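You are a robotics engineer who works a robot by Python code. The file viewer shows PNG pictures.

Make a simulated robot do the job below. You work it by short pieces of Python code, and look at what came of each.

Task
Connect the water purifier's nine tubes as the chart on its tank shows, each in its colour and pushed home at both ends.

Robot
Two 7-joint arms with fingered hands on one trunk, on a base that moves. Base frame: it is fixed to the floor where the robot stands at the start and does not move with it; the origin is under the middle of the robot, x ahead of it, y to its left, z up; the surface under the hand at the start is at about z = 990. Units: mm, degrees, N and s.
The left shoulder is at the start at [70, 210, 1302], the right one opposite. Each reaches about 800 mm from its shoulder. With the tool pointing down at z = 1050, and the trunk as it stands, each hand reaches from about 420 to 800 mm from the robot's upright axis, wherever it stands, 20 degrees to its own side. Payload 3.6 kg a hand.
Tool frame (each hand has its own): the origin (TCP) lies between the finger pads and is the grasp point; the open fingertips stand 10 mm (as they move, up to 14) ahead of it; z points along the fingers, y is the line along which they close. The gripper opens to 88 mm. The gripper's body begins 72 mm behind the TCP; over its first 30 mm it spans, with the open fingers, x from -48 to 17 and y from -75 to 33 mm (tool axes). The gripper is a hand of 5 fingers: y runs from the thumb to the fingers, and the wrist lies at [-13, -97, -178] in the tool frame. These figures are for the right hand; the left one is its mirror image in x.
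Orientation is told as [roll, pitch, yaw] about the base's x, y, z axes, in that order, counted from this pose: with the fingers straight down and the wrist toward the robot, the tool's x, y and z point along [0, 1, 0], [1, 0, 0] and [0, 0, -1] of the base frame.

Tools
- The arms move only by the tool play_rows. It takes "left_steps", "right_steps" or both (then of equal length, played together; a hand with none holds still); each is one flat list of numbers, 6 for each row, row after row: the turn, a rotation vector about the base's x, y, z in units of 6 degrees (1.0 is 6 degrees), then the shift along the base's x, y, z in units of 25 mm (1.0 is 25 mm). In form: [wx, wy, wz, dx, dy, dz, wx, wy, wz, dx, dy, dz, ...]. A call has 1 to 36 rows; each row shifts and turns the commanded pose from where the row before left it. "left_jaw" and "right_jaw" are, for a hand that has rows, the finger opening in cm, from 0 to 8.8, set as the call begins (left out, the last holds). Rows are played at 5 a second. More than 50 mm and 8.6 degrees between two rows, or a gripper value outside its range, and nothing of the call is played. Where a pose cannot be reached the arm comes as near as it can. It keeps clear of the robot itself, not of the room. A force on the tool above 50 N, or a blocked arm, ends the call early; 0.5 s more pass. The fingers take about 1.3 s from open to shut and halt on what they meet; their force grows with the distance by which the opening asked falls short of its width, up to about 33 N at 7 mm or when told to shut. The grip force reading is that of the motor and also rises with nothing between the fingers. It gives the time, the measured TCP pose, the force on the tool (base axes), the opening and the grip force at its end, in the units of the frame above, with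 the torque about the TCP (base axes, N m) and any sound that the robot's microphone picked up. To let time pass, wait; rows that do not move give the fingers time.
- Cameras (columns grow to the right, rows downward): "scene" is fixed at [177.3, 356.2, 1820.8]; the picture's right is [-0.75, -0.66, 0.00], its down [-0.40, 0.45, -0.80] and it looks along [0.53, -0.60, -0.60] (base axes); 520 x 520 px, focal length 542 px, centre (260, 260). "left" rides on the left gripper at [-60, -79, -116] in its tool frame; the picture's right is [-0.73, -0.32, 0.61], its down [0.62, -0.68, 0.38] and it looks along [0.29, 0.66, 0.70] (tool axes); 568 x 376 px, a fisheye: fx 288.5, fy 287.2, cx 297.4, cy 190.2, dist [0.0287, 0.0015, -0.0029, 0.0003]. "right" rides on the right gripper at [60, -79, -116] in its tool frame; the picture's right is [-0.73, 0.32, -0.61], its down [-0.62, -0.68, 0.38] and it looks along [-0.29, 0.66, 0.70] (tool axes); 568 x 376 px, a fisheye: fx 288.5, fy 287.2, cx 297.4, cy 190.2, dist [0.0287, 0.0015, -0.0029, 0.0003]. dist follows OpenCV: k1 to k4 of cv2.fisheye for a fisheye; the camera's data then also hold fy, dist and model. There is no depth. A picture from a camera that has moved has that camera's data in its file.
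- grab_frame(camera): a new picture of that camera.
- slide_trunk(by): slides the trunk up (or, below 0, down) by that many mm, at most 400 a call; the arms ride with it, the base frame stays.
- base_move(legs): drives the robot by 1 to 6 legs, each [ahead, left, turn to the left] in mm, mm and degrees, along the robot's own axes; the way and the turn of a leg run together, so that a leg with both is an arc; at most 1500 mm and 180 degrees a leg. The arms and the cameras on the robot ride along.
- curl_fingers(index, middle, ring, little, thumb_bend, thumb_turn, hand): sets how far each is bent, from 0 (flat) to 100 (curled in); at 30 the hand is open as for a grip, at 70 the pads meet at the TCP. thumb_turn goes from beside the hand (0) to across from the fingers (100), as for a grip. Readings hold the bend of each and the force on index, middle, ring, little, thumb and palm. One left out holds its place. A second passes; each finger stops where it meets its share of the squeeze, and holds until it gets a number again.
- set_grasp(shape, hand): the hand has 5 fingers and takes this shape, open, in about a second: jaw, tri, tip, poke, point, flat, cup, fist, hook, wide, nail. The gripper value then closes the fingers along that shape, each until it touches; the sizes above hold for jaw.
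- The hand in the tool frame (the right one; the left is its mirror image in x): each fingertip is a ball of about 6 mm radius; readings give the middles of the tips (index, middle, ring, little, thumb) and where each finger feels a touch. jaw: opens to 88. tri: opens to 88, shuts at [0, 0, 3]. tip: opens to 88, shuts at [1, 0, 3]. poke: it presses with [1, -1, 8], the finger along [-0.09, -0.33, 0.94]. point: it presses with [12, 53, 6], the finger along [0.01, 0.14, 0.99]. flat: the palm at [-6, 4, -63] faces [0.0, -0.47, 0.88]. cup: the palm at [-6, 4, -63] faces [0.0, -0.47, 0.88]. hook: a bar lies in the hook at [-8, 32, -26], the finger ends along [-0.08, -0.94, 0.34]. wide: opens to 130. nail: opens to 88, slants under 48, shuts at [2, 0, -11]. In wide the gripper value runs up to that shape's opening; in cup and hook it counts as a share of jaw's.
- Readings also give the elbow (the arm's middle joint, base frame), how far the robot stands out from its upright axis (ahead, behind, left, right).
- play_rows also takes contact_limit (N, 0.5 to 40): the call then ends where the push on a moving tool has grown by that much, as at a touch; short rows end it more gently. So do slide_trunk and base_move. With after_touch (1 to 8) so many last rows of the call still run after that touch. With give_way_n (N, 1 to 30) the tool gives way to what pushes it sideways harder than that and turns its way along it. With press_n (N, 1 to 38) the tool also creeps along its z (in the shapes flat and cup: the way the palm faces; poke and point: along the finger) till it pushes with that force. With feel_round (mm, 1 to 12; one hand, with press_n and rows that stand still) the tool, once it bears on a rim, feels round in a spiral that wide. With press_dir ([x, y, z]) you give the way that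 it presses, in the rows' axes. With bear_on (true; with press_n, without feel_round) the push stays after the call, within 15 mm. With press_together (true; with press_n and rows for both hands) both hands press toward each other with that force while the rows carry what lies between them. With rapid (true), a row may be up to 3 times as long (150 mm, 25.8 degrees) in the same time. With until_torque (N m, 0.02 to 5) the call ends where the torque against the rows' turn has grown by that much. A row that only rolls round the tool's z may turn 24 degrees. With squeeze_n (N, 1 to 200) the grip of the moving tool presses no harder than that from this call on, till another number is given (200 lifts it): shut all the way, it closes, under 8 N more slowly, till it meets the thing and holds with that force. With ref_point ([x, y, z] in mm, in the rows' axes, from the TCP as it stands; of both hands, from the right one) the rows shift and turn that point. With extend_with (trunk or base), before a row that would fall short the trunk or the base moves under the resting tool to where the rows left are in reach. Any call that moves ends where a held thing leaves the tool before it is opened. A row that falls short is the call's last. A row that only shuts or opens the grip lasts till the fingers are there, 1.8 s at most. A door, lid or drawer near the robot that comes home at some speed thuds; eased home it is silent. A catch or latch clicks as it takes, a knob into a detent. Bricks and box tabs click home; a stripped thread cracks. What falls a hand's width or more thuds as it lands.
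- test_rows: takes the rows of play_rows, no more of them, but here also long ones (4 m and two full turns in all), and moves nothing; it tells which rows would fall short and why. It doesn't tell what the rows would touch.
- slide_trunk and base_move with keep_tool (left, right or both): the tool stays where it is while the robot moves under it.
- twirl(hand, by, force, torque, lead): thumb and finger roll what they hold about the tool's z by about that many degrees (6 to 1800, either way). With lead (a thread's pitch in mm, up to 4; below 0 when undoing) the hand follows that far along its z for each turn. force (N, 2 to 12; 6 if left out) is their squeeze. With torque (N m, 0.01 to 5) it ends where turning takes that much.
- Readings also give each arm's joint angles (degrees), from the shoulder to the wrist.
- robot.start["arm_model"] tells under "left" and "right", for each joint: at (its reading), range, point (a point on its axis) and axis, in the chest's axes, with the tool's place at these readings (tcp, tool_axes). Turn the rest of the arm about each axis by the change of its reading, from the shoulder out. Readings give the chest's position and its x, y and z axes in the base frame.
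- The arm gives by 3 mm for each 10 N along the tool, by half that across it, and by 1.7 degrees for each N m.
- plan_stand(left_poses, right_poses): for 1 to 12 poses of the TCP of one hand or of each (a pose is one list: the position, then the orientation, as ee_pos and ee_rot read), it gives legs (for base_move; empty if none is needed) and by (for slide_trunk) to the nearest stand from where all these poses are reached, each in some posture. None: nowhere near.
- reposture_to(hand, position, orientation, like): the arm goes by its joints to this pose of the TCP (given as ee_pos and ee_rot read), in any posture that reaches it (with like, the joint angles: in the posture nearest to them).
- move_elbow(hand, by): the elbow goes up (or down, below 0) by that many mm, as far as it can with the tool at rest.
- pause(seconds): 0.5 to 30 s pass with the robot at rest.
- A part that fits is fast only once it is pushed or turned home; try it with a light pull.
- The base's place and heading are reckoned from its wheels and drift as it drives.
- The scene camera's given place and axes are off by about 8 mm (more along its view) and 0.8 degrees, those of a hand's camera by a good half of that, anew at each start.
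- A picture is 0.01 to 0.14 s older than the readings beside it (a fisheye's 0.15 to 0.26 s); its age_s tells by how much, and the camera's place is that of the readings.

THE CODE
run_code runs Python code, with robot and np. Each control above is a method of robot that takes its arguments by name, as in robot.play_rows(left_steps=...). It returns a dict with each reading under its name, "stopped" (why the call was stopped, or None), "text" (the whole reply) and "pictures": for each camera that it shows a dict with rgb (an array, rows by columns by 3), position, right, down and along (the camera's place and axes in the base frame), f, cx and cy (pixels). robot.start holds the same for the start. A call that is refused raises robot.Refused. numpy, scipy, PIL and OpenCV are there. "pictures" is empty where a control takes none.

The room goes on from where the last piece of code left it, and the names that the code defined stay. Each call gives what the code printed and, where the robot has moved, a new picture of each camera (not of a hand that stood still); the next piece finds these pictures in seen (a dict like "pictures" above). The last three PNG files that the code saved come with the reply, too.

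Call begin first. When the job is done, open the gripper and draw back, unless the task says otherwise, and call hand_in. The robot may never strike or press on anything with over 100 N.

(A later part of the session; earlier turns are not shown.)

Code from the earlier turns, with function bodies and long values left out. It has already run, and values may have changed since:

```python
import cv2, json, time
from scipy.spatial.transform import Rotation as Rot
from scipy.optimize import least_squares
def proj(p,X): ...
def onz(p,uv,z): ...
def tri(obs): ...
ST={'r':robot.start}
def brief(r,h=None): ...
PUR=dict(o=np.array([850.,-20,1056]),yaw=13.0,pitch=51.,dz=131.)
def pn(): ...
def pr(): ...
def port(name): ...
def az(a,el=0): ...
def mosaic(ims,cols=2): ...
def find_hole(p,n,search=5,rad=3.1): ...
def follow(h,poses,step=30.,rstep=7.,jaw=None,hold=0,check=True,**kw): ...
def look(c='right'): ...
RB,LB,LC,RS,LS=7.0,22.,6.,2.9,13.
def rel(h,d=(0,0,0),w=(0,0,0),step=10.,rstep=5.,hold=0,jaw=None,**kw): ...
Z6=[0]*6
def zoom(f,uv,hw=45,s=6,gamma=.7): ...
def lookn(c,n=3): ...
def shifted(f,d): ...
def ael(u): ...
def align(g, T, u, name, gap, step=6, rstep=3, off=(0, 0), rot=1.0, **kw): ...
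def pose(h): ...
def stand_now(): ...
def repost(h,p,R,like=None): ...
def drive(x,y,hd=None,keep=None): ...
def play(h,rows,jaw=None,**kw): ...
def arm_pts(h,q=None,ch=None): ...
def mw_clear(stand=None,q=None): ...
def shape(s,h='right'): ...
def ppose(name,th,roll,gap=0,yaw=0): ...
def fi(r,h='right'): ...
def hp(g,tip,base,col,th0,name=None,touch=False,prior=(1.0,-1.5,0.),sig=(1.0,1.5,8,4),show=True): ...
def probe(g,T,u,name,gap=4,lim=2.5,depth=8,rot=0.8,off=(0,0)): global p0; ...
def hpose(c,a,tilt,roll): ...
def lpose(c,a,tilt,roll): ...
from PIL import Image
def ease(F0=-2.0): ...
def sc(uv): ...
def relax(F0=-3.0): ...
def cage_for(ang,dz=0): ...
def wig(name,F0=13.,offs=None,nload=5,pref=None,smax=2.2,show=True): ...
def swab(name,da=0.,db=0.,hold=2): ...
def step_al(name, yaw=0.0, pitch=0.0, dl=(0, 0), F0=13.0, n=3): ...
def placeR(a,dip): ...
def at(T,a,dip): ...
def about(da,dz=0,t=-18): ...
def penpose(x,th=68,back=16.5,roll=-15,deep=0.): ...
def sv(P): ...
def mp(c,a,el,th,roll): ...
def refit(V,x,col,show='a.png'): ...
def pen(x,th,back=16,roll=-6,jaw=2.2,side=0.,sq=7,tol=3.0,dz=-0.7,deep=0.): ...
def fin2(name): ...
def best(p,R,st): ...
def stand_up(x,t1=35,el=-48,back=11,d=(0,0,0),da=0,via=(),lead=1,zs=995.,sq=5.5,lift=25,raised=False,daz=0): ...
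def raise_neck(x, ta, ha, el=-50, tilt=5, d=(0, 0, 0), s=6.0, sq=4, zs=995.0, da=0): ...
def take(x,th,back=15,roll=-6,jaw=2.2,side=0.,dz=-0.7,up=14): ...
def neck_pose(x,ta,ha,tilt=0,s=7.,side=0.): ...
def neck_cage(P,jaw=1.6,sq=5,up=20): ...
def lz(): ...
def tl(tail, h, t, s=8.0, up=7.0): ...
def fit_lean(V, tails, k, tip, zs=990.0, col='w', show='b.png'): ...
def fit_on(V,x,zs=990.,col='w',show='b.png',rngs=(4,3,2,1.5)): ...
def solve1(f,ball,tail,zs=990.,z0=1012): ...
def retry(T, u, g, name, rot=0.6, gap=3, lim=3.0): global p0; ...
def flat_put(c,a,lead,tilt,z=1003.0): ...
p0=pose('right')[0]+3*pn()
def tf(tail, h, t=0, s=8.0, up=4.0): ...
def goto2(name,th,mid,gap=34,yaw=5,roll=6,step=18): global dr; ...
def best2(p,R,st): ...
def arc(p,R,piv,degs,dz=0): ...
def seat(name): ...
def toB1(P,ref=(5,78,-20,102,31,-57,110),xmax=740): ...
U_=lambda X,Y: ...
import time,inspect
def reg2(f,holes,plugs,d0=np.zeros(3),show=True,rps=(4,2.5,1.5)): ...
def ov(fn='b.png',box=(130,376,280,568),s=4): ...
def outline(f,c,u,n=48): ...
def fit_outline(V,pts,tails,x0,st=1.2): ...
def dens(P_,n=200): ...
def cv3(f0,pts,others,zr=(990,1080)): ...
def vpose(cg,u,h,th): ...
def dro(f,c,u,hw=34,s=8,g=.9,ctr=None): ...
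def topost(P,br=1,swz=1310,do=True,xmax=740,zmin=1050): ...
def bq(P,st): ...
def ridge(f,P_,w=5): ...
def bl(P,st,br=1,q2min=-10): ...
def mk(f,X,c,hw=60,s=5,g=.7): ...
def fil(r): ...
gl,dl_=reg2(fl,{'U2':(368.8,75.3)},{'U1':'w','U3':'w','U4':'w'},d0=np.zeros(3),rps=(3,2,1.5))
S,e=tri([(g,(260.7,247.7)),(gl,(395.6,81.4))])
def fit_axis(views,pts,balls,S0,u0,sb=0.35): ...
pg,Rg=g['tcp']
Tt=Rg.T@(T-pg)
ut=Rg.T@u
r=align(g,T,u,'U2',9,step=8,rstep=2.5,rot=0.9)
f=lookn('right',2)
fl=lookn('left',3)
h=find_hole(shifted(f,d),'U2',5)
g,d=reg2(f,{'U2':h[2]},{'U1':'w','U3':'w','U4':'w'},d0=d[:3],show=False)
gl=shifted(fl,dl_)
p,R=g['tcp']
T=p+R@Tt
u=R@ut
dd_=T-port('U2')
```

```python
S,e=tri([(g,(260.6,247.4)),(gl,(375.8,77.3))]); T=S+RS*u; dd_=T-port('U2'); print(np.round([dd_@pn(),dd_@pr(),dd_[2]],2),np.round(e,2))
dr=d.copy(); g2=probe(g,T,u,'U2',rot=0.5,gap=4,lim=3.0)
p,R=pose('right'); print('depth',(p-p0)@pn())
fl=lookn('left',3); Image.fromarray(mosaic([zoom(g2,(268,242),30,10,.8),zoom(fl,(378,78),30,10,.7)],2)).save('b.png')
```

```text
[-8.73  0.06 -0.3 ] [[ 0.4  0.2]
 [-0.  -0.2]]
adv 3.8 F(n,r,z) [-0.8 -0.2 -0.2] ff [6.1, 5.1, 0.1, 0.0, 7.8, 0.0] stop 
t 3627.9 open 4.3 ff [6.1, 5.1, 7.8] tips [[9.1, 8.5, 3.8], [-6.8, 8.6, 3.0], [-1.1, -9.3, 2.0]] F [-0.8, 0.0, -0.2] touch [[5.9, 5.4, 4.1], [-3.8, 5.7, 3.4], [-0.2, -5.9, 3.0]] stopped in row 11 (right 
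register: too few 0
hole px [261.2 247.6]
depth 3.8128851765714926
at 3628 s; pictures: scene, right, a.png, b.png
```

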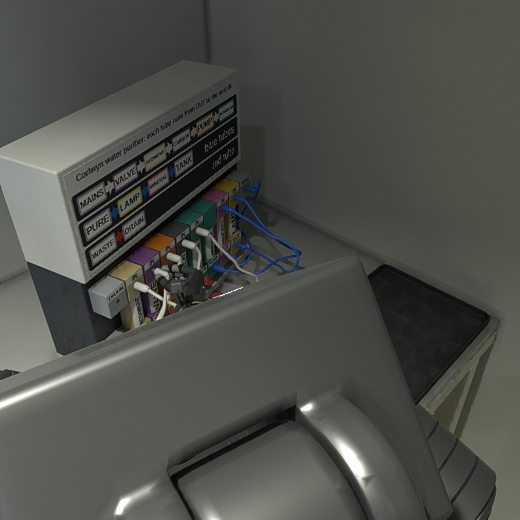

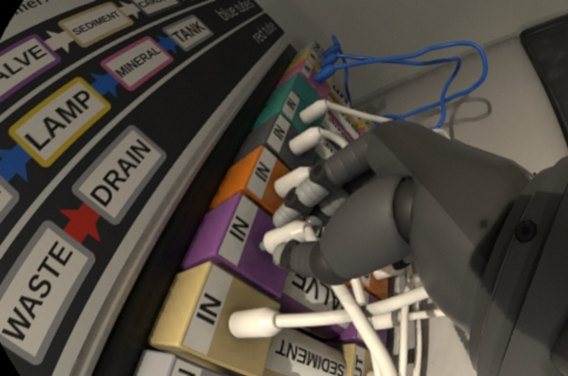

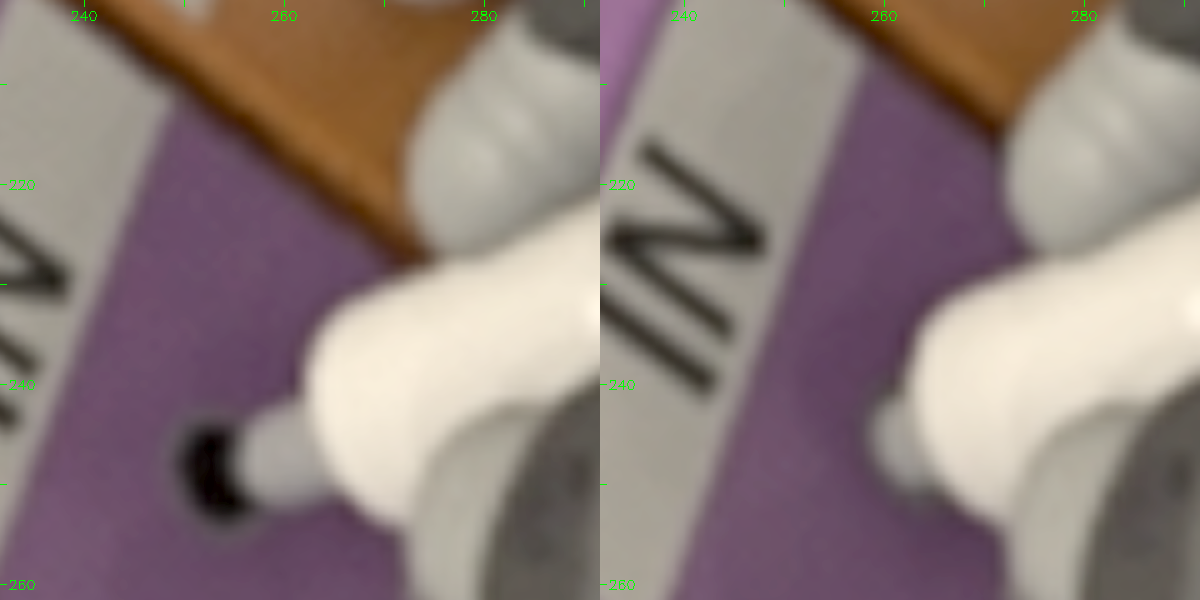

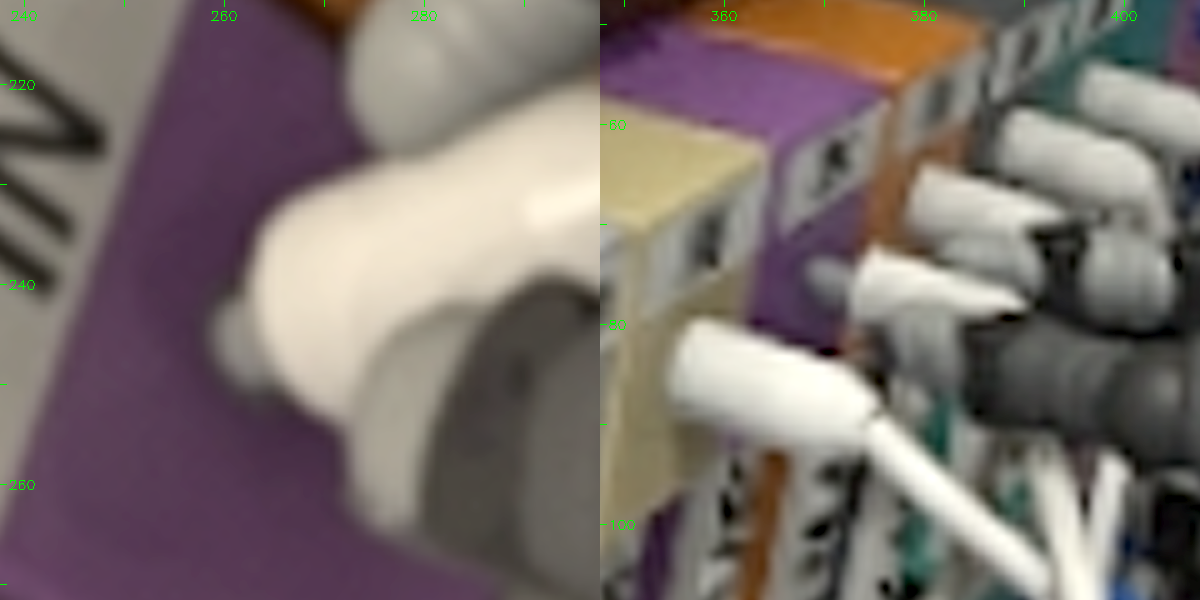

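```python
r=rel('right',pn()*2.0,step=1.2,hold=2); fi(r)
r=play('right',[Z6]*4,squeeze_n=12.5); fi(r)
fl=lookn('left',3); f=look(); Image.fromarray(mosaic([zoom(f,(268,242),30,10,.8),zoom(fl,(378,78),30,10,.7)],2)).save('b.png')
```

```text
t 3628.8 open 4.3 ff [6.3, 5.4, 8.1] tips [[9.1, 8.5, 3.8], [-6.8, 8.6, 3.0], [-1.1, -9.3, 2.0]] F [-3.31, -0.28, -0.13] touch [[6.7, 5.3, 4.8], [-4.6, 5.9, 3.1], [0.6, -5.6, 2.9]] 
t 3630.2 open 3.4 ff [6.7, 6.4, 9.5] tips [[8.6, 6.7, 4.3], [-6.8, 8.6, 3.0], [-1.7, -10.2, 2.5]] F [-4.08, -0.67, 0.1] touch [[6.2, 5.8, 4.8], [-5.4, 4.8, 3.3], [-1.4, -6.5, 3.0]]
at 3630 s; pictures: scene, b.png
```

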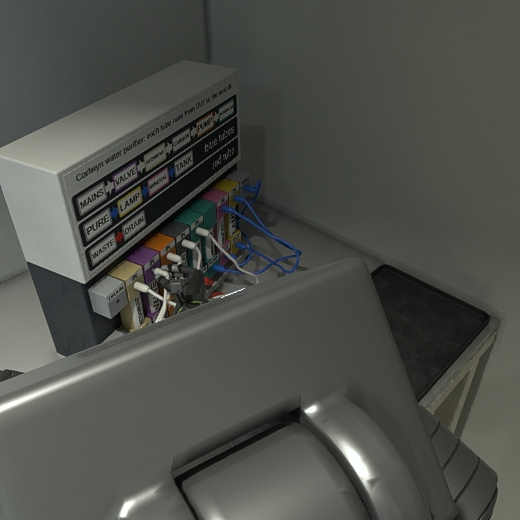

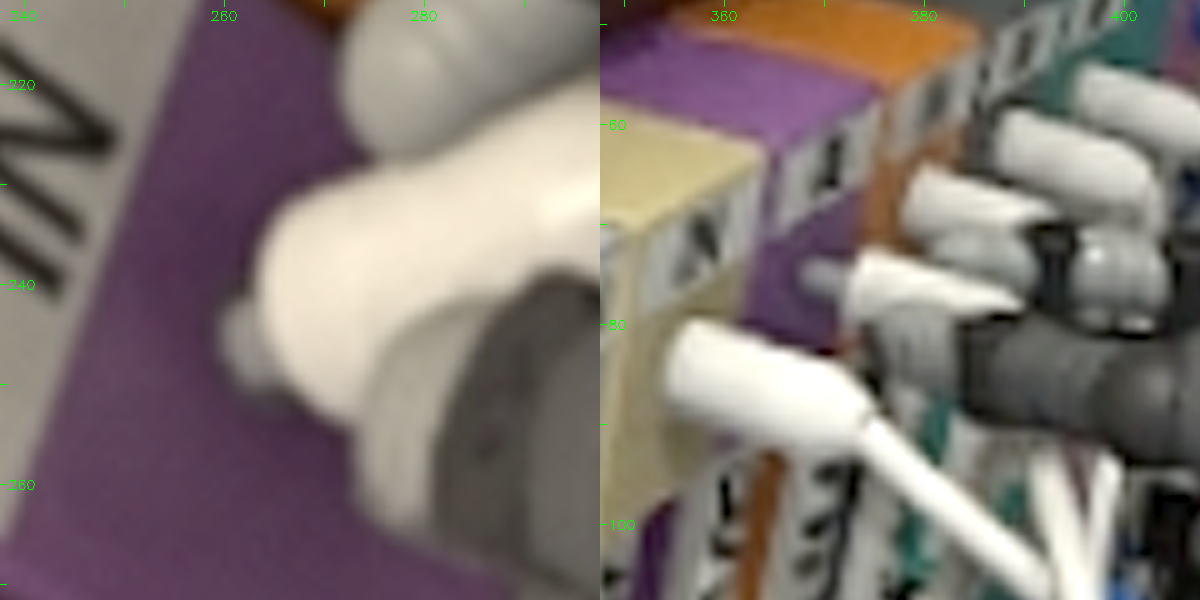

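```python
ok=wig('U2',F0=11,offs=[],nload=4,smax=2.4); fr=ST['fr']; ff=ST['r']['right_finger forces']
if not ok and min(ff[0],ff[1])>2.5 and ff[4]>7:
    ok=wig('U2',F0=15.5,offs=[(1,0),(-1,0)],nload=4,smax=2.0,pref=ST['pref']); fr=fr+ST['fr']
k=np.unique(np.linspace(0,len(fr)-1,8).round().astype(int))
Image.fromarray(mosaic([zoom(fr[i],(280,236),35,5,.8) for i in k],4)).save('a.png')
fl=lookn('left',3); Image.fromarray(zoom(fl,(378,78),30,12,.7)).save('b.png')
```

```text
(0, 0) n,a,b [ 2.  -0.5 -0.2] F [-4.2 -0.3 -0.6] ff [3.7, 3.3, 3.7] op 0.9
(0, 0) n,a,b [ 4.1 -0.1 -0.4] F [-5.6  0.4 -0.2] ff [3.8, 2.5, 3.5] op 1.0
(0, 0) n,a,b [ 6.5  0.3 -0.2] F [-6.   0.   0.1] ff [3.5, 2.2, 3.7] op 1.0
(0, 0) n,a,b [8.9 0.2 0.1] F [-5.   0.3 -0.2] ff [3.3, 2.5, 3.6] op 1.0
NO SNAP U2 t 3634.8
at 3635 s; pictures: scene, right, a.png, b.png
```

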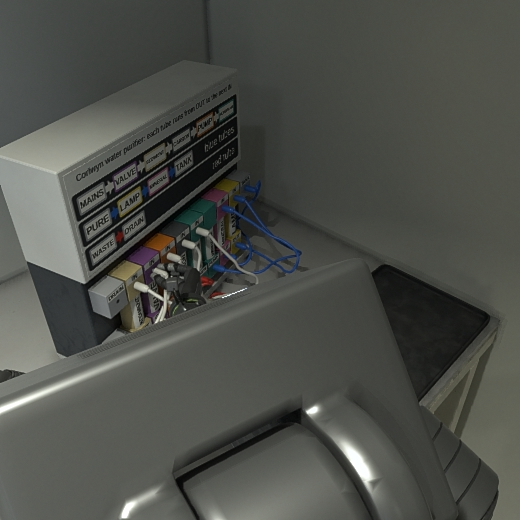

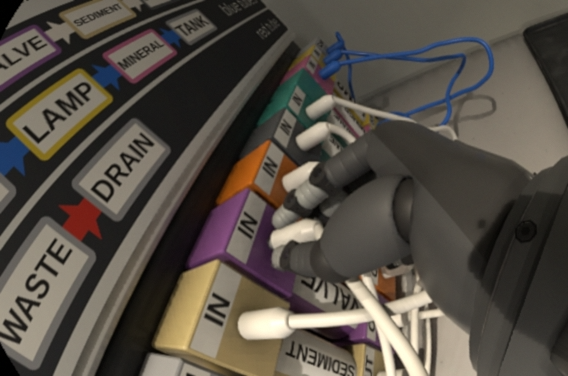

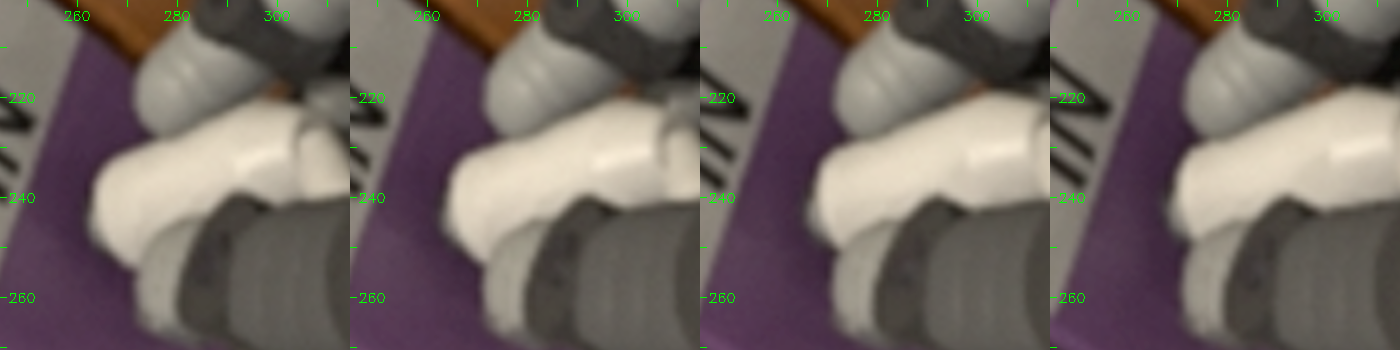

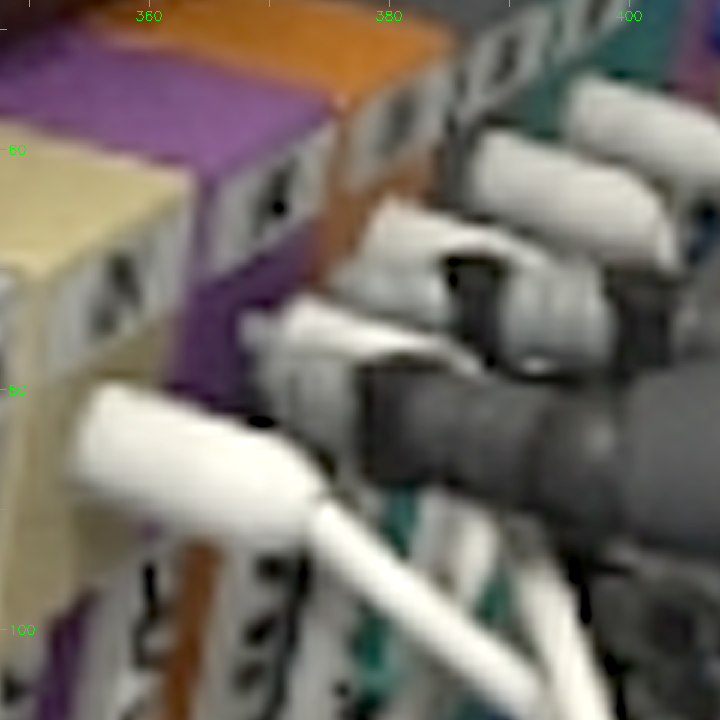

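```python
r=ease(); fi(ST['r'])
p,R=ppose('U2',64,6,9.5,5); p=p-dr[:3]
r=follow('right',[(p,R)],step=3,rstep=3,hold=2); fi(r); brief(r,'right')
f=lookn('right',2); fl=lookn('left',3); Image.fromarray(mosaic([zoom(f,(280,236),40,8,.8),zoom(fl,(380,78),32,10,.7)],2)).save('a.png')
```

```text
eased [-1.3  1.1 -0. ]
t 3638.1 open 28.2 ff [0.1, 0.0, 0.1] tips [[7.9, 19.8, 2.4], [-6.8, 20.0, 3.0], [0.4, -21.1, 2.0]] F [-0.2, -0.52, -0.03] touch [] 
t 3640.0 open 28.2 ff [0.1, 0.1, 0.0] tips [[7.9, 19.8, 2.4], [-6.8, 20.0, 3.0], [0.4, -21.1, 2.0]] F [0.08, 0.23, -0.37] touch [] 
right pos [819.3, -145.4, 1190.2] rot [64.0, 6.3, -84.0] F [0.6, 0.4, 0.1] open 28.2 grip 0.0 q [27.2, 38.5, -16.0, 91.9, -3.1, -60.2, 128.4] elbow [360.8, -109.8, 1202.4]
stopped None base [171.1, 288.8, -2.4] out [686.0, 267.0, 343.0, 469.0] chest [174.0, 288.4, 1402.9]
at 3640 s; pictures: scene, right, a.png
```

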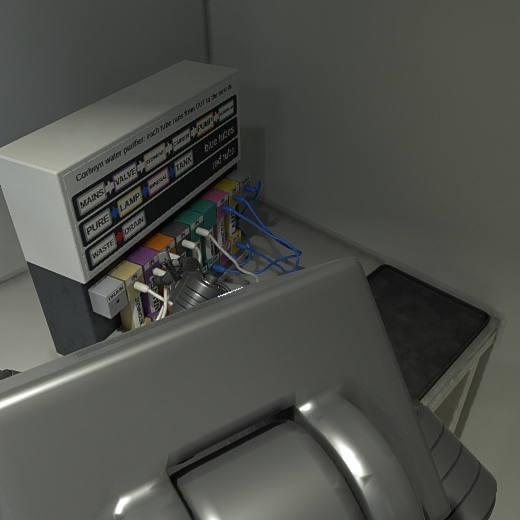

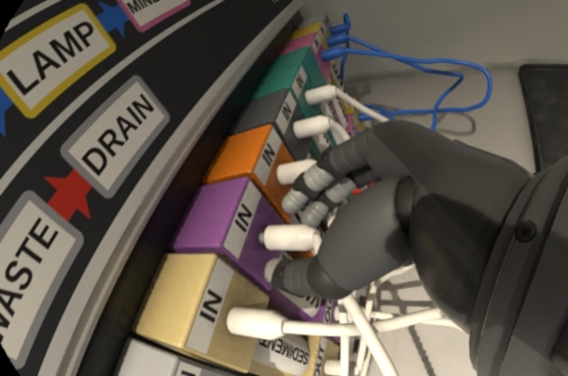

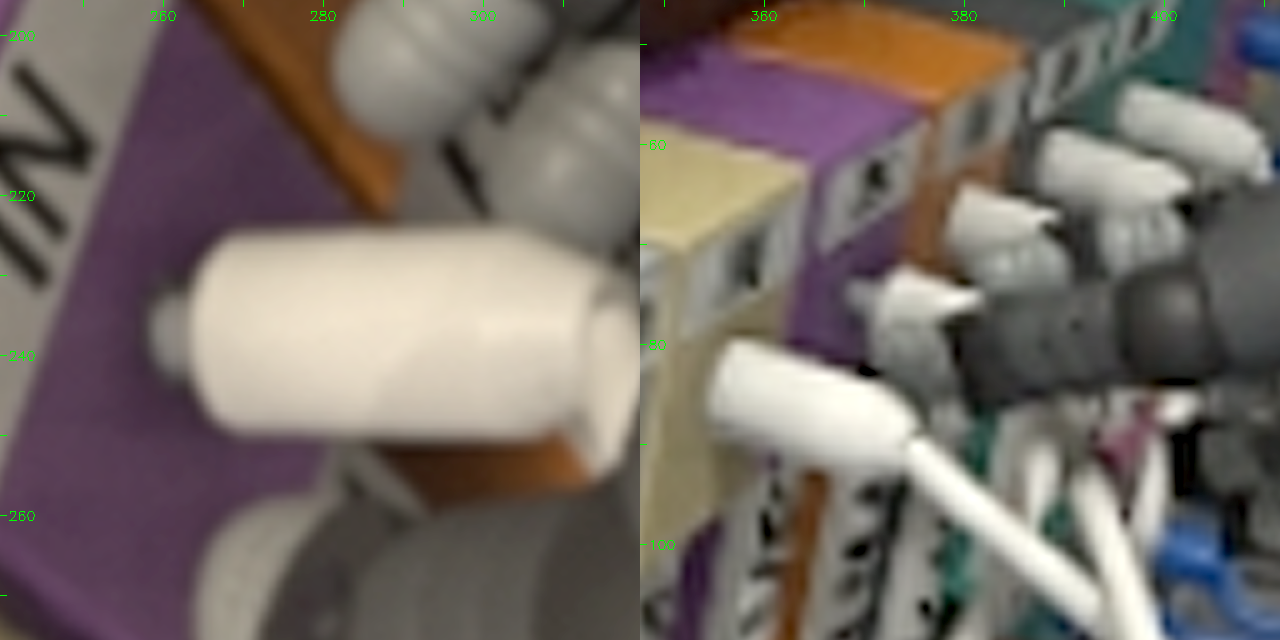

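```python
r=rel('right',-pn()*2.6,step=3,hold=1)
r=play('right',[Z6]*7,jaw=0,squeeze_n=12.5); fi(r); f0=look()
ff=r['right_finger forces']
if min(ff[0],ff[1])>2.5 and ff[4]>8:
    ok=wig('U2',F0=15.5,offs=[(1,0),(-1,0)],nload=6,smax=2.2); fr=[f0]+ST['fr']
    k=np.unique(np.linspace(0,len(fr)-1,8).round().astype(int))
    Image.fromarray(mosaic([zoom(fr[i],(280,236),35,5,.8) for i in k],4)).save('a.png')
    if ok: fin2('U2')
else: Image.fromarray(zoom(f0,(280,236),40,8,.8)).save('a.png')
```

```text
t 3642.9 open 6.4 ff [6.1, 2.8, 7.6] tips [[9.1, 7.6, 3.7], [-8.0, 7.4, 3.0], [-0.6, -12.5, 1.6]] F [0.16, -0.71, 0.15] touch [[6.0, 4.6, 5.0], [-6.2, 3.5, 2.0], [-0.1, -7.7, 2.4]]
at 3643 s; pictures: scene, right, a.png
```

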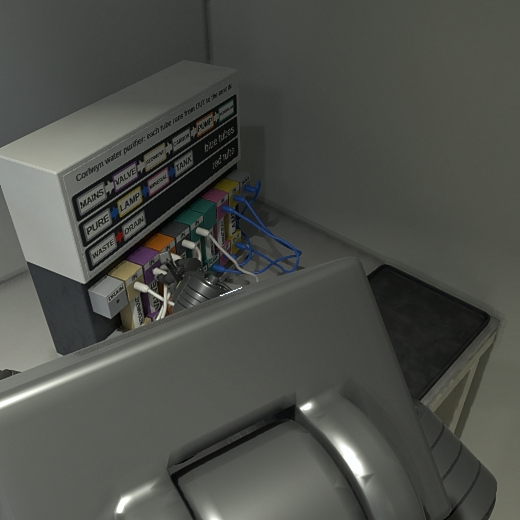

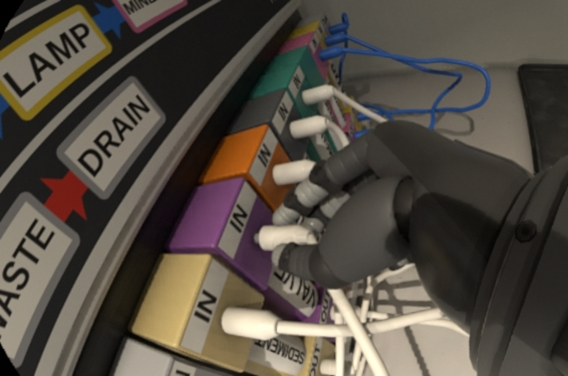

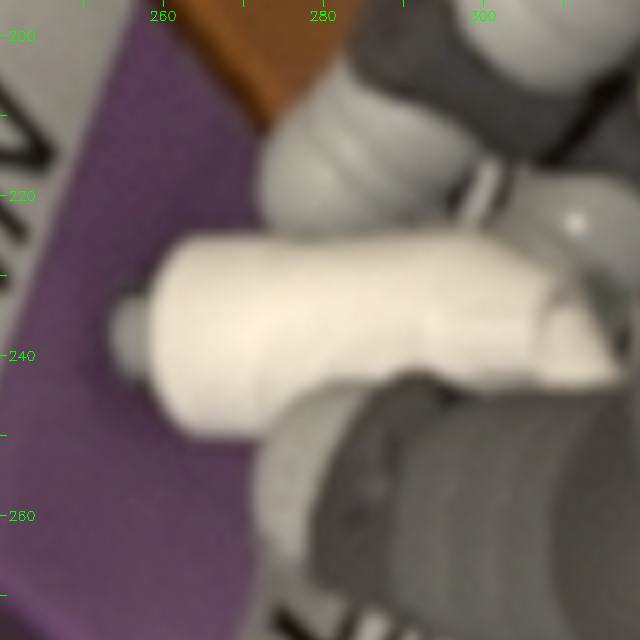

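```python
r=play('right',[Z6]*3); fi(r); f0=look()
ok=wig('U2',F0=15.5,offs=[(1,0),(-1,0)],nload=6,smax=2.2); fr=[f0]+ST['fr']
k=np.unique(np.linspace(0,len(fr)-1,8).round().astype(int))
Image.fromarray(mosaic([zoom(fr[i],(280,236),35,5,.8) for i in k],4)).save('a.png')
if ok: fin2('U2')
```

```text
t 3644.1 open 5.9 ff [7.1, 2.9, 8.8] tips [[9.1, 7.6, 3.7], [-8.0, 7.4, 3.0], [-0.8, -12.3, 2.2]] F [0.88, -1.14, 1.07] touch [[6.7, 5.4, 4.8], [-6.1, 3.7, 1.8], [-0.2, -7.0, 2.1]] 
(0, 0) n,a,b [ 2.   0.3 -0.2] F [-3.1  1.2  0.1] ff [9.8, 5.7, 11.7] op 4.7
(0, 0) n,a,b [ 3.9  0.  -0.1] F [-5.   1.7  0.3] ff [9.8, 6.3, 12.5] op 5.7
(0, 0) n,a,b [ 5.6  0.4 -0.2] F [-8.1  1.2  0.6] ff [9.9, 6.6, 12.6] op 5.7
(0, 0) n,a,b [7.2 0.1 0.2] F [-10.    0.1   0.2] ff [9.3, 6.5, 12.7] op 4.5
HEARD snap
(0, 0) n,a,b [9.  0.3 0. ] F [-11.4   1.5   0.2] ff [11.1, 6.4, 12.7] op 5.3
SEATED U2 t 3648.8
final [-10.1   0.9   0.2] [10.8, 6.4, 0.0, 0.0, 13.3, 0.0]
final [-12.8   1.1   0.1] [11.0, 7.0, 0.0, 0.0, 13.5, 0.0]
eased [-0.8  2.6  0.6]
register: too few 0
at 3657 s; pictures: scene, right, a.png, b.png
```

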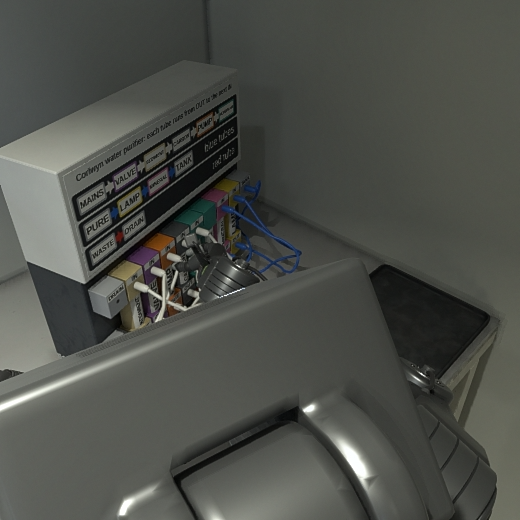

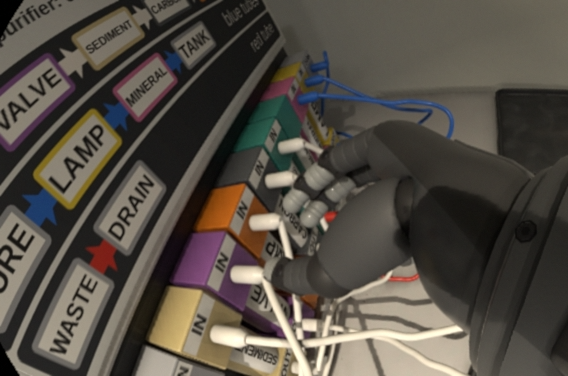

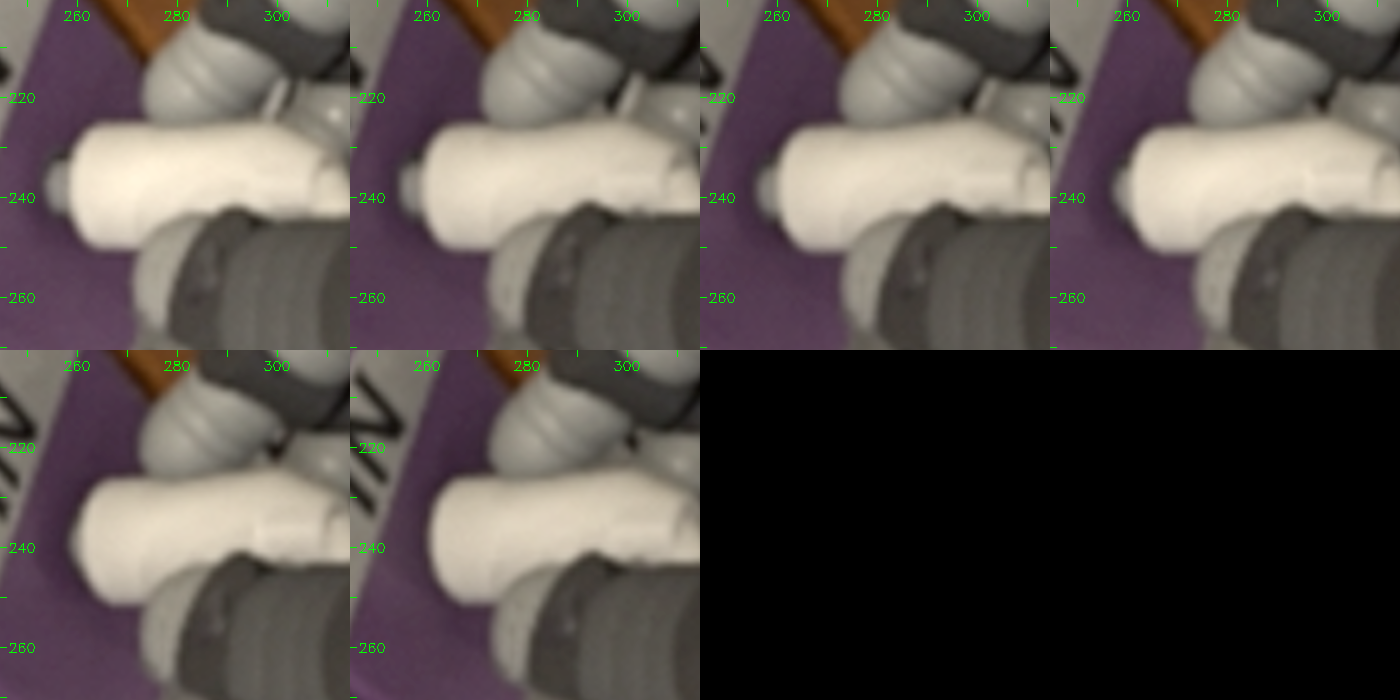

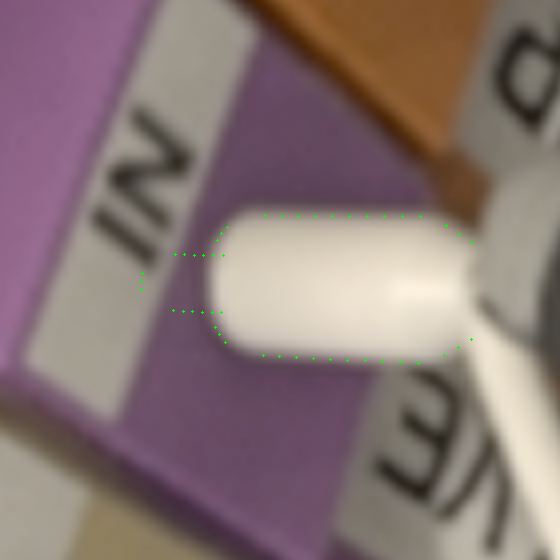

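```python
print(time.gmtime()[3:5])
r=follow('right',[hpose((720,-220,1235),25,50,0)],hold=1,squeeze_n=200); brief(r,'right')
shape('tip'); play('right',[Z6]*3,jaw=2.0)
V=sv([((690,-290,1130),40,35),((700,-300,1075),65,45)]); brief(ST['r'],'right')
c=np.array([810,-250,1020.])
Image.fromarray(zoom(V[0],proj(V[0],c)[0],90,6,.75)).save('a.png'); Image.fromarray(zoom(V[1],proj(V[1],c)[0],100,5,.75)).save('b.png')
fl=lookn('left',4); Image.fromarray(zoom(fl,(410,140),80,6,.7)).save('c.png')
```

```text
(8, 39)
right pos [697.2, -243.1, 1235.3] rot [50.0, -0.1, -66.8] F [-0.1, 0.7, 0.4] open 28.2 grip 0.0 q [-10.2, 72.7, 13.6, 104.1, 39.3, -46.4, 104.3] elbow [229.8, -216.0, 1315.3]
stopped None base [171.1, 288.8, -2.4] out [585.0, 267.0, 343.0, 573.0] chest [173.0, 288.6, 1403.6]
right pos [673.9, -324.0, 1077.3] rot [45.1, 0.1, -27.0] F [0.8, -0.1, 0.6] open 21.6 grip 0.1 q [35.6, 54.6, -7.5, 26.7, 105.5, -61.6, -25.7] elbow [346.8, -176.2, 1275.4]
stopped None base [171.1, 288.9, -2.4] out [585.0, 267.0, 343.0, 727.0] chest [173.0, 288.9, 1403.6]
at 3666 s; pictures: scene, right, a.png, b.png, c.png
```

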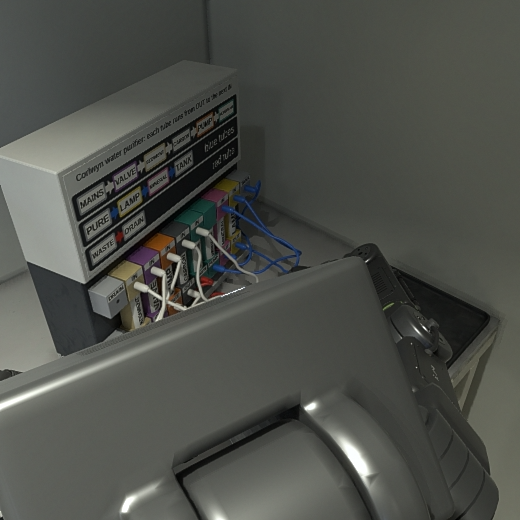

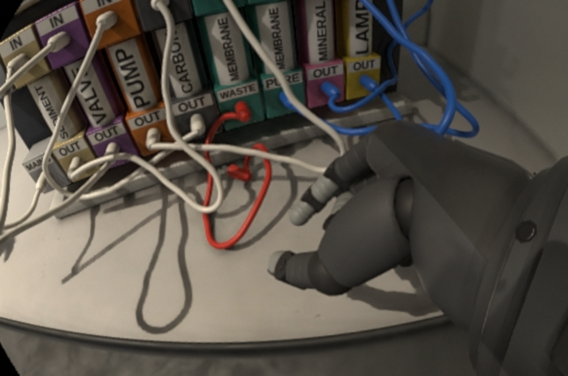

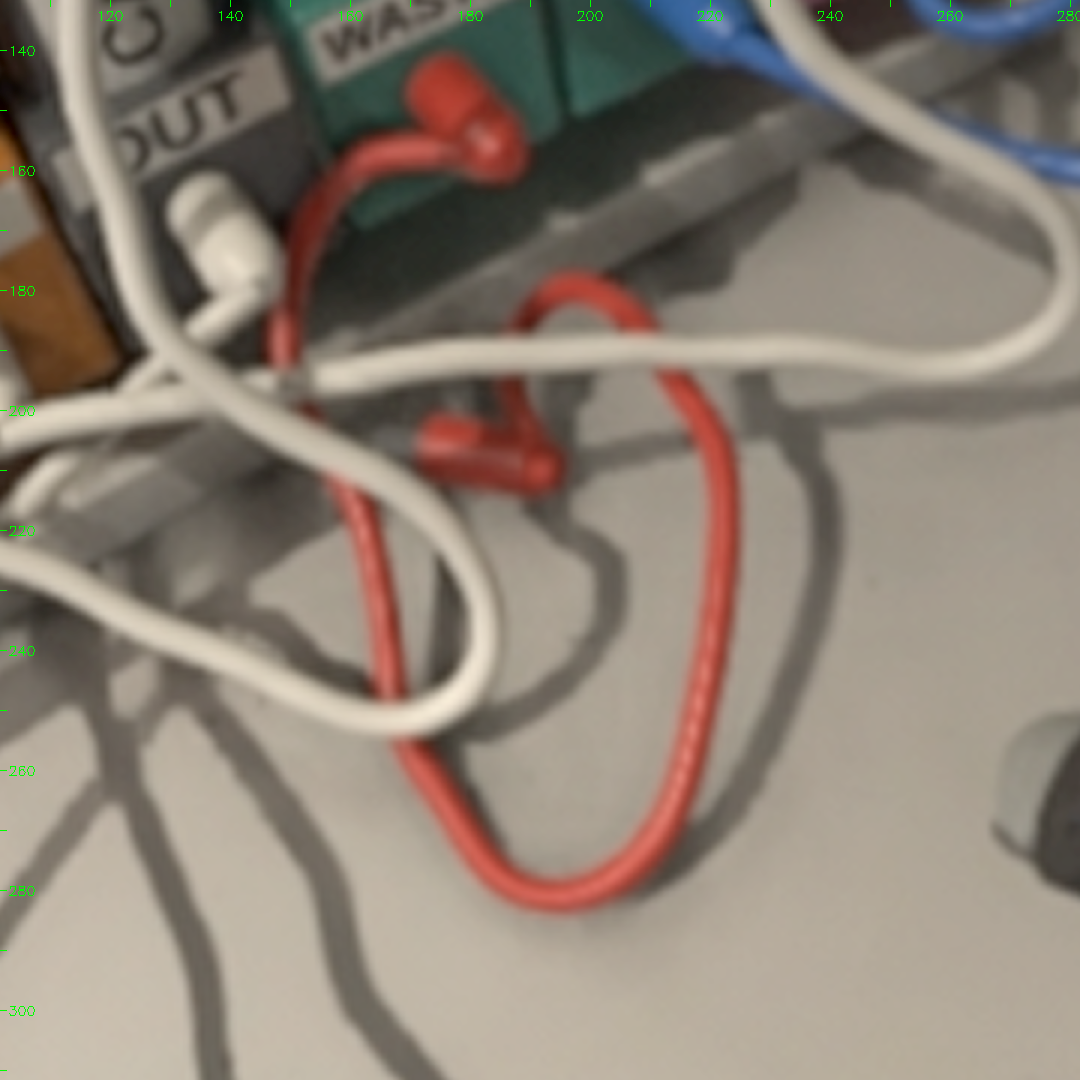

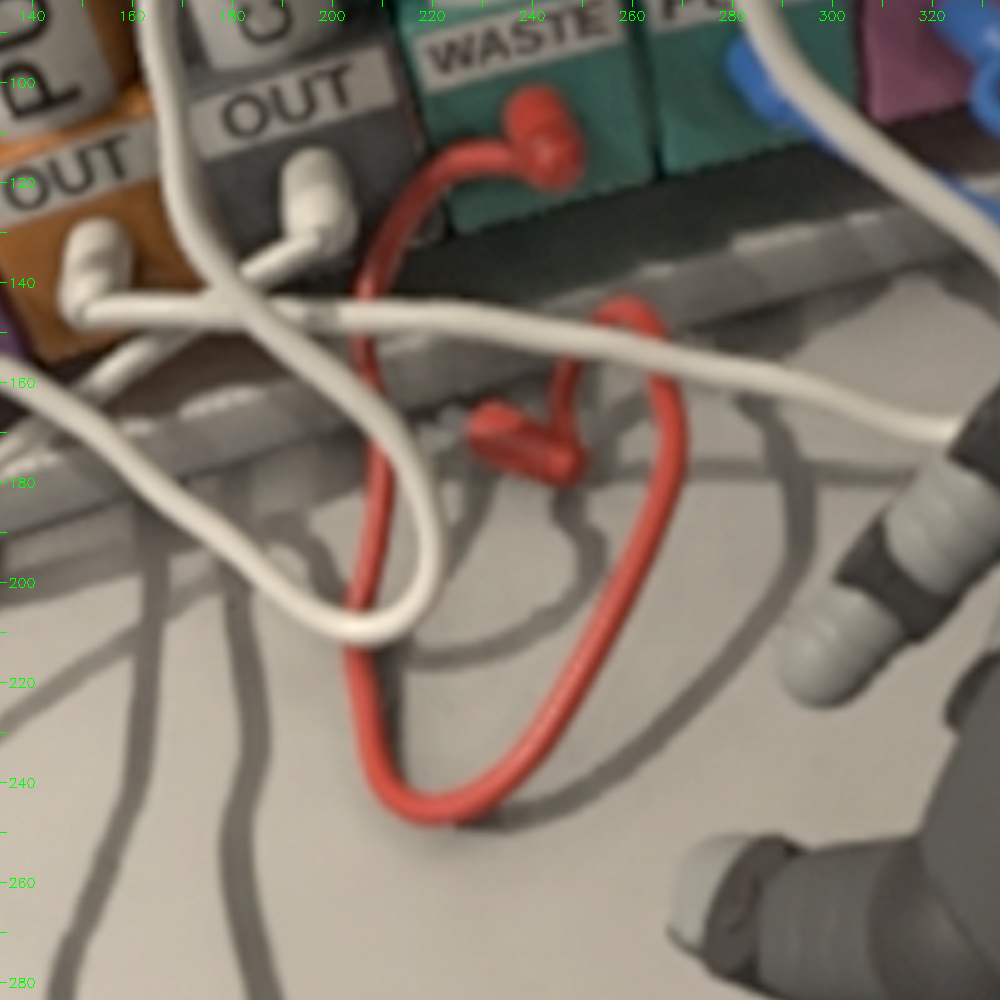

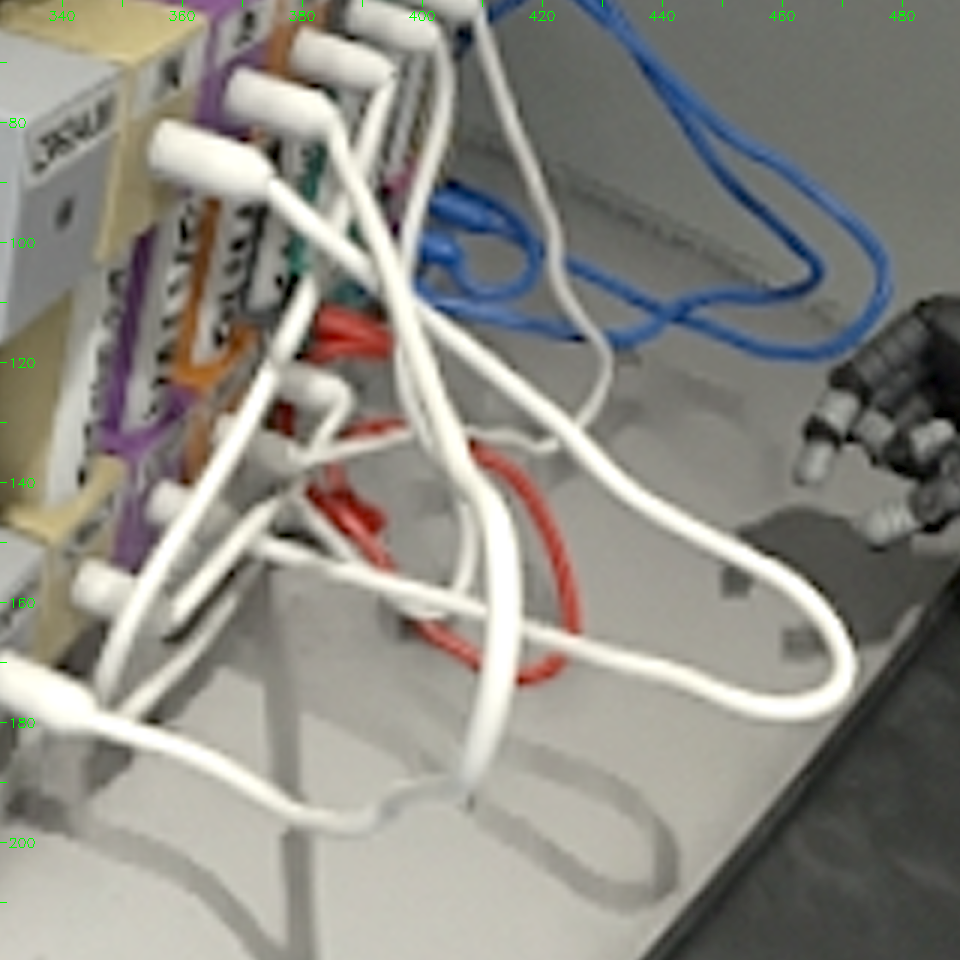

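```python
print(V[0]['position'].round(),V[1]['position'].round())
def px0(P_): return np.array(P_,float)/6+[int(proj(V[0],c)[0][0]-90),int(proj(V[0],c)[0][1]-90)]-0.42
def px1(P_): return np.array(P_,float)/5+[int(proj(V[1],c)[0][0]-100),int(proj(V[1],c)[0][1]-100)]-0.4
R0_=px0([(495,160),(440,150),(380,158),(335,190),(300,250),(283,330),(310,415),(345,495),(372,570),(390,680),(410,755),(460,830),(505,885),(560,897),(620,880),(675,825),(700,730),(720,600),(722,470),(690,400),(640,325),(590,288),(545,295),(513,345),(515,410),(545,465)])
R1_=px1([(555,170),(510,157),(460,157),(415,200),(375,270),(363,335),(378,420),(378,500),(360,600),(357,680),(375,770),(400,800),(440,810),(490,792),(540,745),(590,660),(640,555),(672,470),(668,400),(650,325),(625,308),(590,325),(565,375),(562,420),(570,460)])
def match(fa,A,fb,B,n=60):
    A=dens(A,n); B=dens(B,3*n); oa=np.array(fa['position']); ob=np.array(fb['position'])
    ra=np.array([onz(fa,p,990)-oa for p in A]); rb=np.array([onz(fb,p,990)-ob for p in B]); ra/=np.linalg.norm(ra,axis=1)[:,None]; rb/=np.linalg.norm(rb,axis=1)[:,None]
    N=np.cross(ra[:,None],rb[None]); N/=np.linalg.norm(N,axis=2)[...,None]; C=np.abs(N@(ob-oa))
    D=np.full(C.shape,1e9); D[0,:6]=C[0,:6]; K=np.zeros(C.shape,int)
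    for i in range(1,len(A)):
        for j in range(len(B)):
            k=np.arange(max(0,j-8),j+1); cs=D[i-1,k]+0.03*(j-k-3)**2; m=cs.argmin(); D[i,j]=C[i,j]+cs[m]; K[i,j]=k[m]
    j=len(B)-6+D[-1,-6:].argmin(); J=[j]
    for i in range(len(A)-1,0,-1): j=K[i,j]; J.append(j)
    J=J[::-1]; return np.array([tri([(fa,A[i]),(fb,B[j])])[0] for i,j in enumerate(J)])
RC=match(V[0],R0_,V[1],R1_,40); from scipy.ndimage import gaussian_filter1d as gf
RS_=gf(RC,0.8,axis=0,mode='nearest'); s=np.r_[0,np.cumsum(np.linalg.norm(np.diff(RS_,axis=0),axis=1))]
for a,b in zip(s[::2],RS_[::2]): print(int(a),b.round())
print(s[-1],RC[-1].round(),RC[0].round(),port('L5')-28*pn())
W2c=match(V[0],px0([(85,100),(120,250),(170,360),(260,425),(380,480),(460,550),(485,640),(455,705),(400,720),(330,705),(200,645),(100,595),(10,560)]),V[1],px1([(165,100),(180,230),(245,315),(330,380),(400,450),(430,550),(410,610),(360,632),(310,615),(200,530),(100,440),(10,375)]),16); print('W2',W2c.round().astype(int).tolist())
W4c=match(V[0],px0([(0,435),(150,395),(300,378),(450,355),(700,350),(900,362),(1000,355)]),V[1],px1([(85,308),(250,315),(450,320),(650,355),(800,385),(900,420),(950,430)]),8); print('W4',W4c.round().astype(int).tolist())
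```

```text
[ 622. -241. 1260.] [ 607. -304. 1200.]
0 [ 863. -263. 1062.]
18 [ 875. -250. 1058.]
38 [ 878. -233. 1049.]
56 [ 871. -222. 1037.]
74 [ 858. -219. 1026.]
93 [ 844. -219. 1013.]
113 [ 824. -219. 1009.]
132 [ 809. -215. 1000.]
150 [ 791. -215.  994.]
168 [ 774. -220.  991.]
187 [ 761. -232.  995.]
205 [ 758. -247. 1003.]
221 [ 767. -259. 1009.]
238 [ 780. -269. 1014.]
255 [ 794. -277. 1020.]
274 [ 812. -283. 1023.]
295 [ 832. -283. 1026.]
321 [ 857. -277. 1023.]
341 [ 867. -264. 1013.]
359 [ 857. -257. 1001.]
366.80293508391884 [ 848. -258.  996.] [ 860. -265. 1063.] [ 864.85 -266.7  1058.75]
W2 [[858, -201, 1099], [838, -205, 1103], [832, -204, 1091], [825, -205, 1081], [820, -211, 1071], [824, -217, 1052], [808, -228, 1055], [809, -234, 1037], [806, -235, 1017], [800, -229, 1006], [798, -215, 1006], [796, -205, 1023], [794, -198, 1041], [800, -189, 1049], [805, -180, 1058], [817, -168, 1057]]
W4 [[840, -171, 1062], [843, -193, 1054], [838, -218, 1051], [832, -242, 1050], [839, -267, 1034], [825, -290, 1035], [807, -310, 1040], [805, -336, 1028]]
at 3666 s; pictures: none, as the robot has not moved
```

```python
cR=np.array([786.,-272.5,1016.5])
RP=[hpose(cR,148,-5,0),hpose(cR,135,5,0),hpose((720,-270,1040),120,0,0),hpose((650,-260,1005),90,0,0)]
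LPs=[lpose((652,-215,1005),-90,25,0),lpose((640,-200,1060),-90,35,0)]
for st in ([178,120,0,1400],[178,60,0,1400],[178,0,0,1400],[178,-40,0,1400],[178,0,-10,1400]):
    print(st,[bq(PP,st)[0] for PP in RP],[best(*PP,st) for PP in RP],[bl(PP,st,1,0)[0] for PP in LPs],best(*mp((660,-290,1015),100,-50,57,0),st))
```

```text
[178, 120, 0, 1400] [25, 20, 50, 41] [25, 20, 50, 41] [-50, -50] 53
[178, 60, 0, 1400] [34, 32, 51, 35] [34, 32, 51, 35] [-50, -50] 44
[178, 0, 0, 1400] [42, 40, 47, 31] [42, 40, 47, 31] [-50, 25] 38
[178, -40, 0, 1400] [46, 45, 48, 28] [46, 45, 48, 28] [24, 29] 35
[178, 0, -10, 1400] [37, 34, 48, 33] [37, 34, 48, 33] [23, 23] 46
at 3666 s; pictures: none, as the robot has not moved
```

```python
pl,Rl=pose('left')
r=follow('left',[(np.array([620,300,1300.]),Rl),(np.array([590,400,1320.]),Rl)],step=30,hold=1); brief(r,'left')
r=follow('right',[hpose((660,-290,1120),100,10,0)],hold=1); brief(r,'right')
r=drive(178,-30,0,keep='right'); brief(r,'right'); brief(r,'left')
```

```text
TEST: left hand would fall short: row 6, 7 (row 6: joint 3, 7 at its end (1 is at the shoulder); short by 20.0 mm and 0.0 degrees; another posture of the arm reaches the last pose; with extend_with the robot looks for a place from which the rows are in reach)
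Traceback (most recent call last):
  File "code739", line 2, in <module>
    r=follow('left',[(np.array([620,300,1300.]),Rl),(np.array([590,400,1320.]),Rl)],step=30,hold=1); brief(r,'left')
  File "code22", line 16, in follow
    if check and not test(h,poses): raise RuntimeError('not reachable')
                                    ^^^^^^^^^^^^^^^^^^^^^^^^^^^^^^^^^^^
RuntimeError: not reachable
at 3666 s; pictures: scene
```

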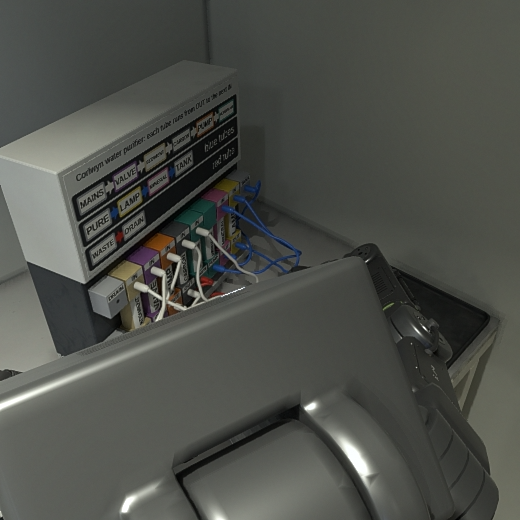

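```python
RPARK=Rot.from_matrix(np.array([[0.93,0.37,-0.03],[0.27,-0.75,-0.6],[-0.25,0.55,-0.8]])).as_matrix(); QPARK=np.array([94,61,-65,117,131,-46,-9.])
def lpark():
    b=stand_now(); P_=(np.array([b[0]+418,b[1]+68,1465.]),RPARK)
    q0=np.array(ST['r']['left_joint angles'],float); A=np.array([arm_pts('left',q0+t*(QPARK-q0))[-1] for t in np.linspace(0,1,11)]); print(A.round().astype(int).tolist(),min(mw_clear(None,q0+t*(QPARK-q0)) for t in np.linspace(0,1,11)).round())
    if A[:,0].max()>760 or A[:,2].min()<1180: print('not done'); return
    r=repost('left',*P_,like=QPARK); brief(r,'left'); return r
r=follow('left',[(np.array([650,240,1270.]),Rl)],step=30,hold=1); r=lpark()
```

```text
[[649, 242, 1271], [659, 232, 1299], [668, 231, 1324], [675, 238, 1346], [678, 249, 1364], [676, 265, 1380], [668, 282, 1395], [655, 301, 1411], [637, 321, 1428], [615, 342, 1447], [589, 363, 1468]] 196.0
left pos [591.2, 343.2, 1465.5] rot [-17.2, -33.5, -66.0] F [0.6, 0.2, 0.9] open 34.3 grip 0.1 q [116.2, 63.4, -92.5, 117.3, 146.2, -37.6, -22.0] elbow [405.9, 752.7, 1477.8]
stopped None base [171.1, 288.8, -2.4] out [560.0, 267.0, 536.0, 726.0] chest [172.3, 288.9, 1404.4]
at 3671 s; pictures: scene, left
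```

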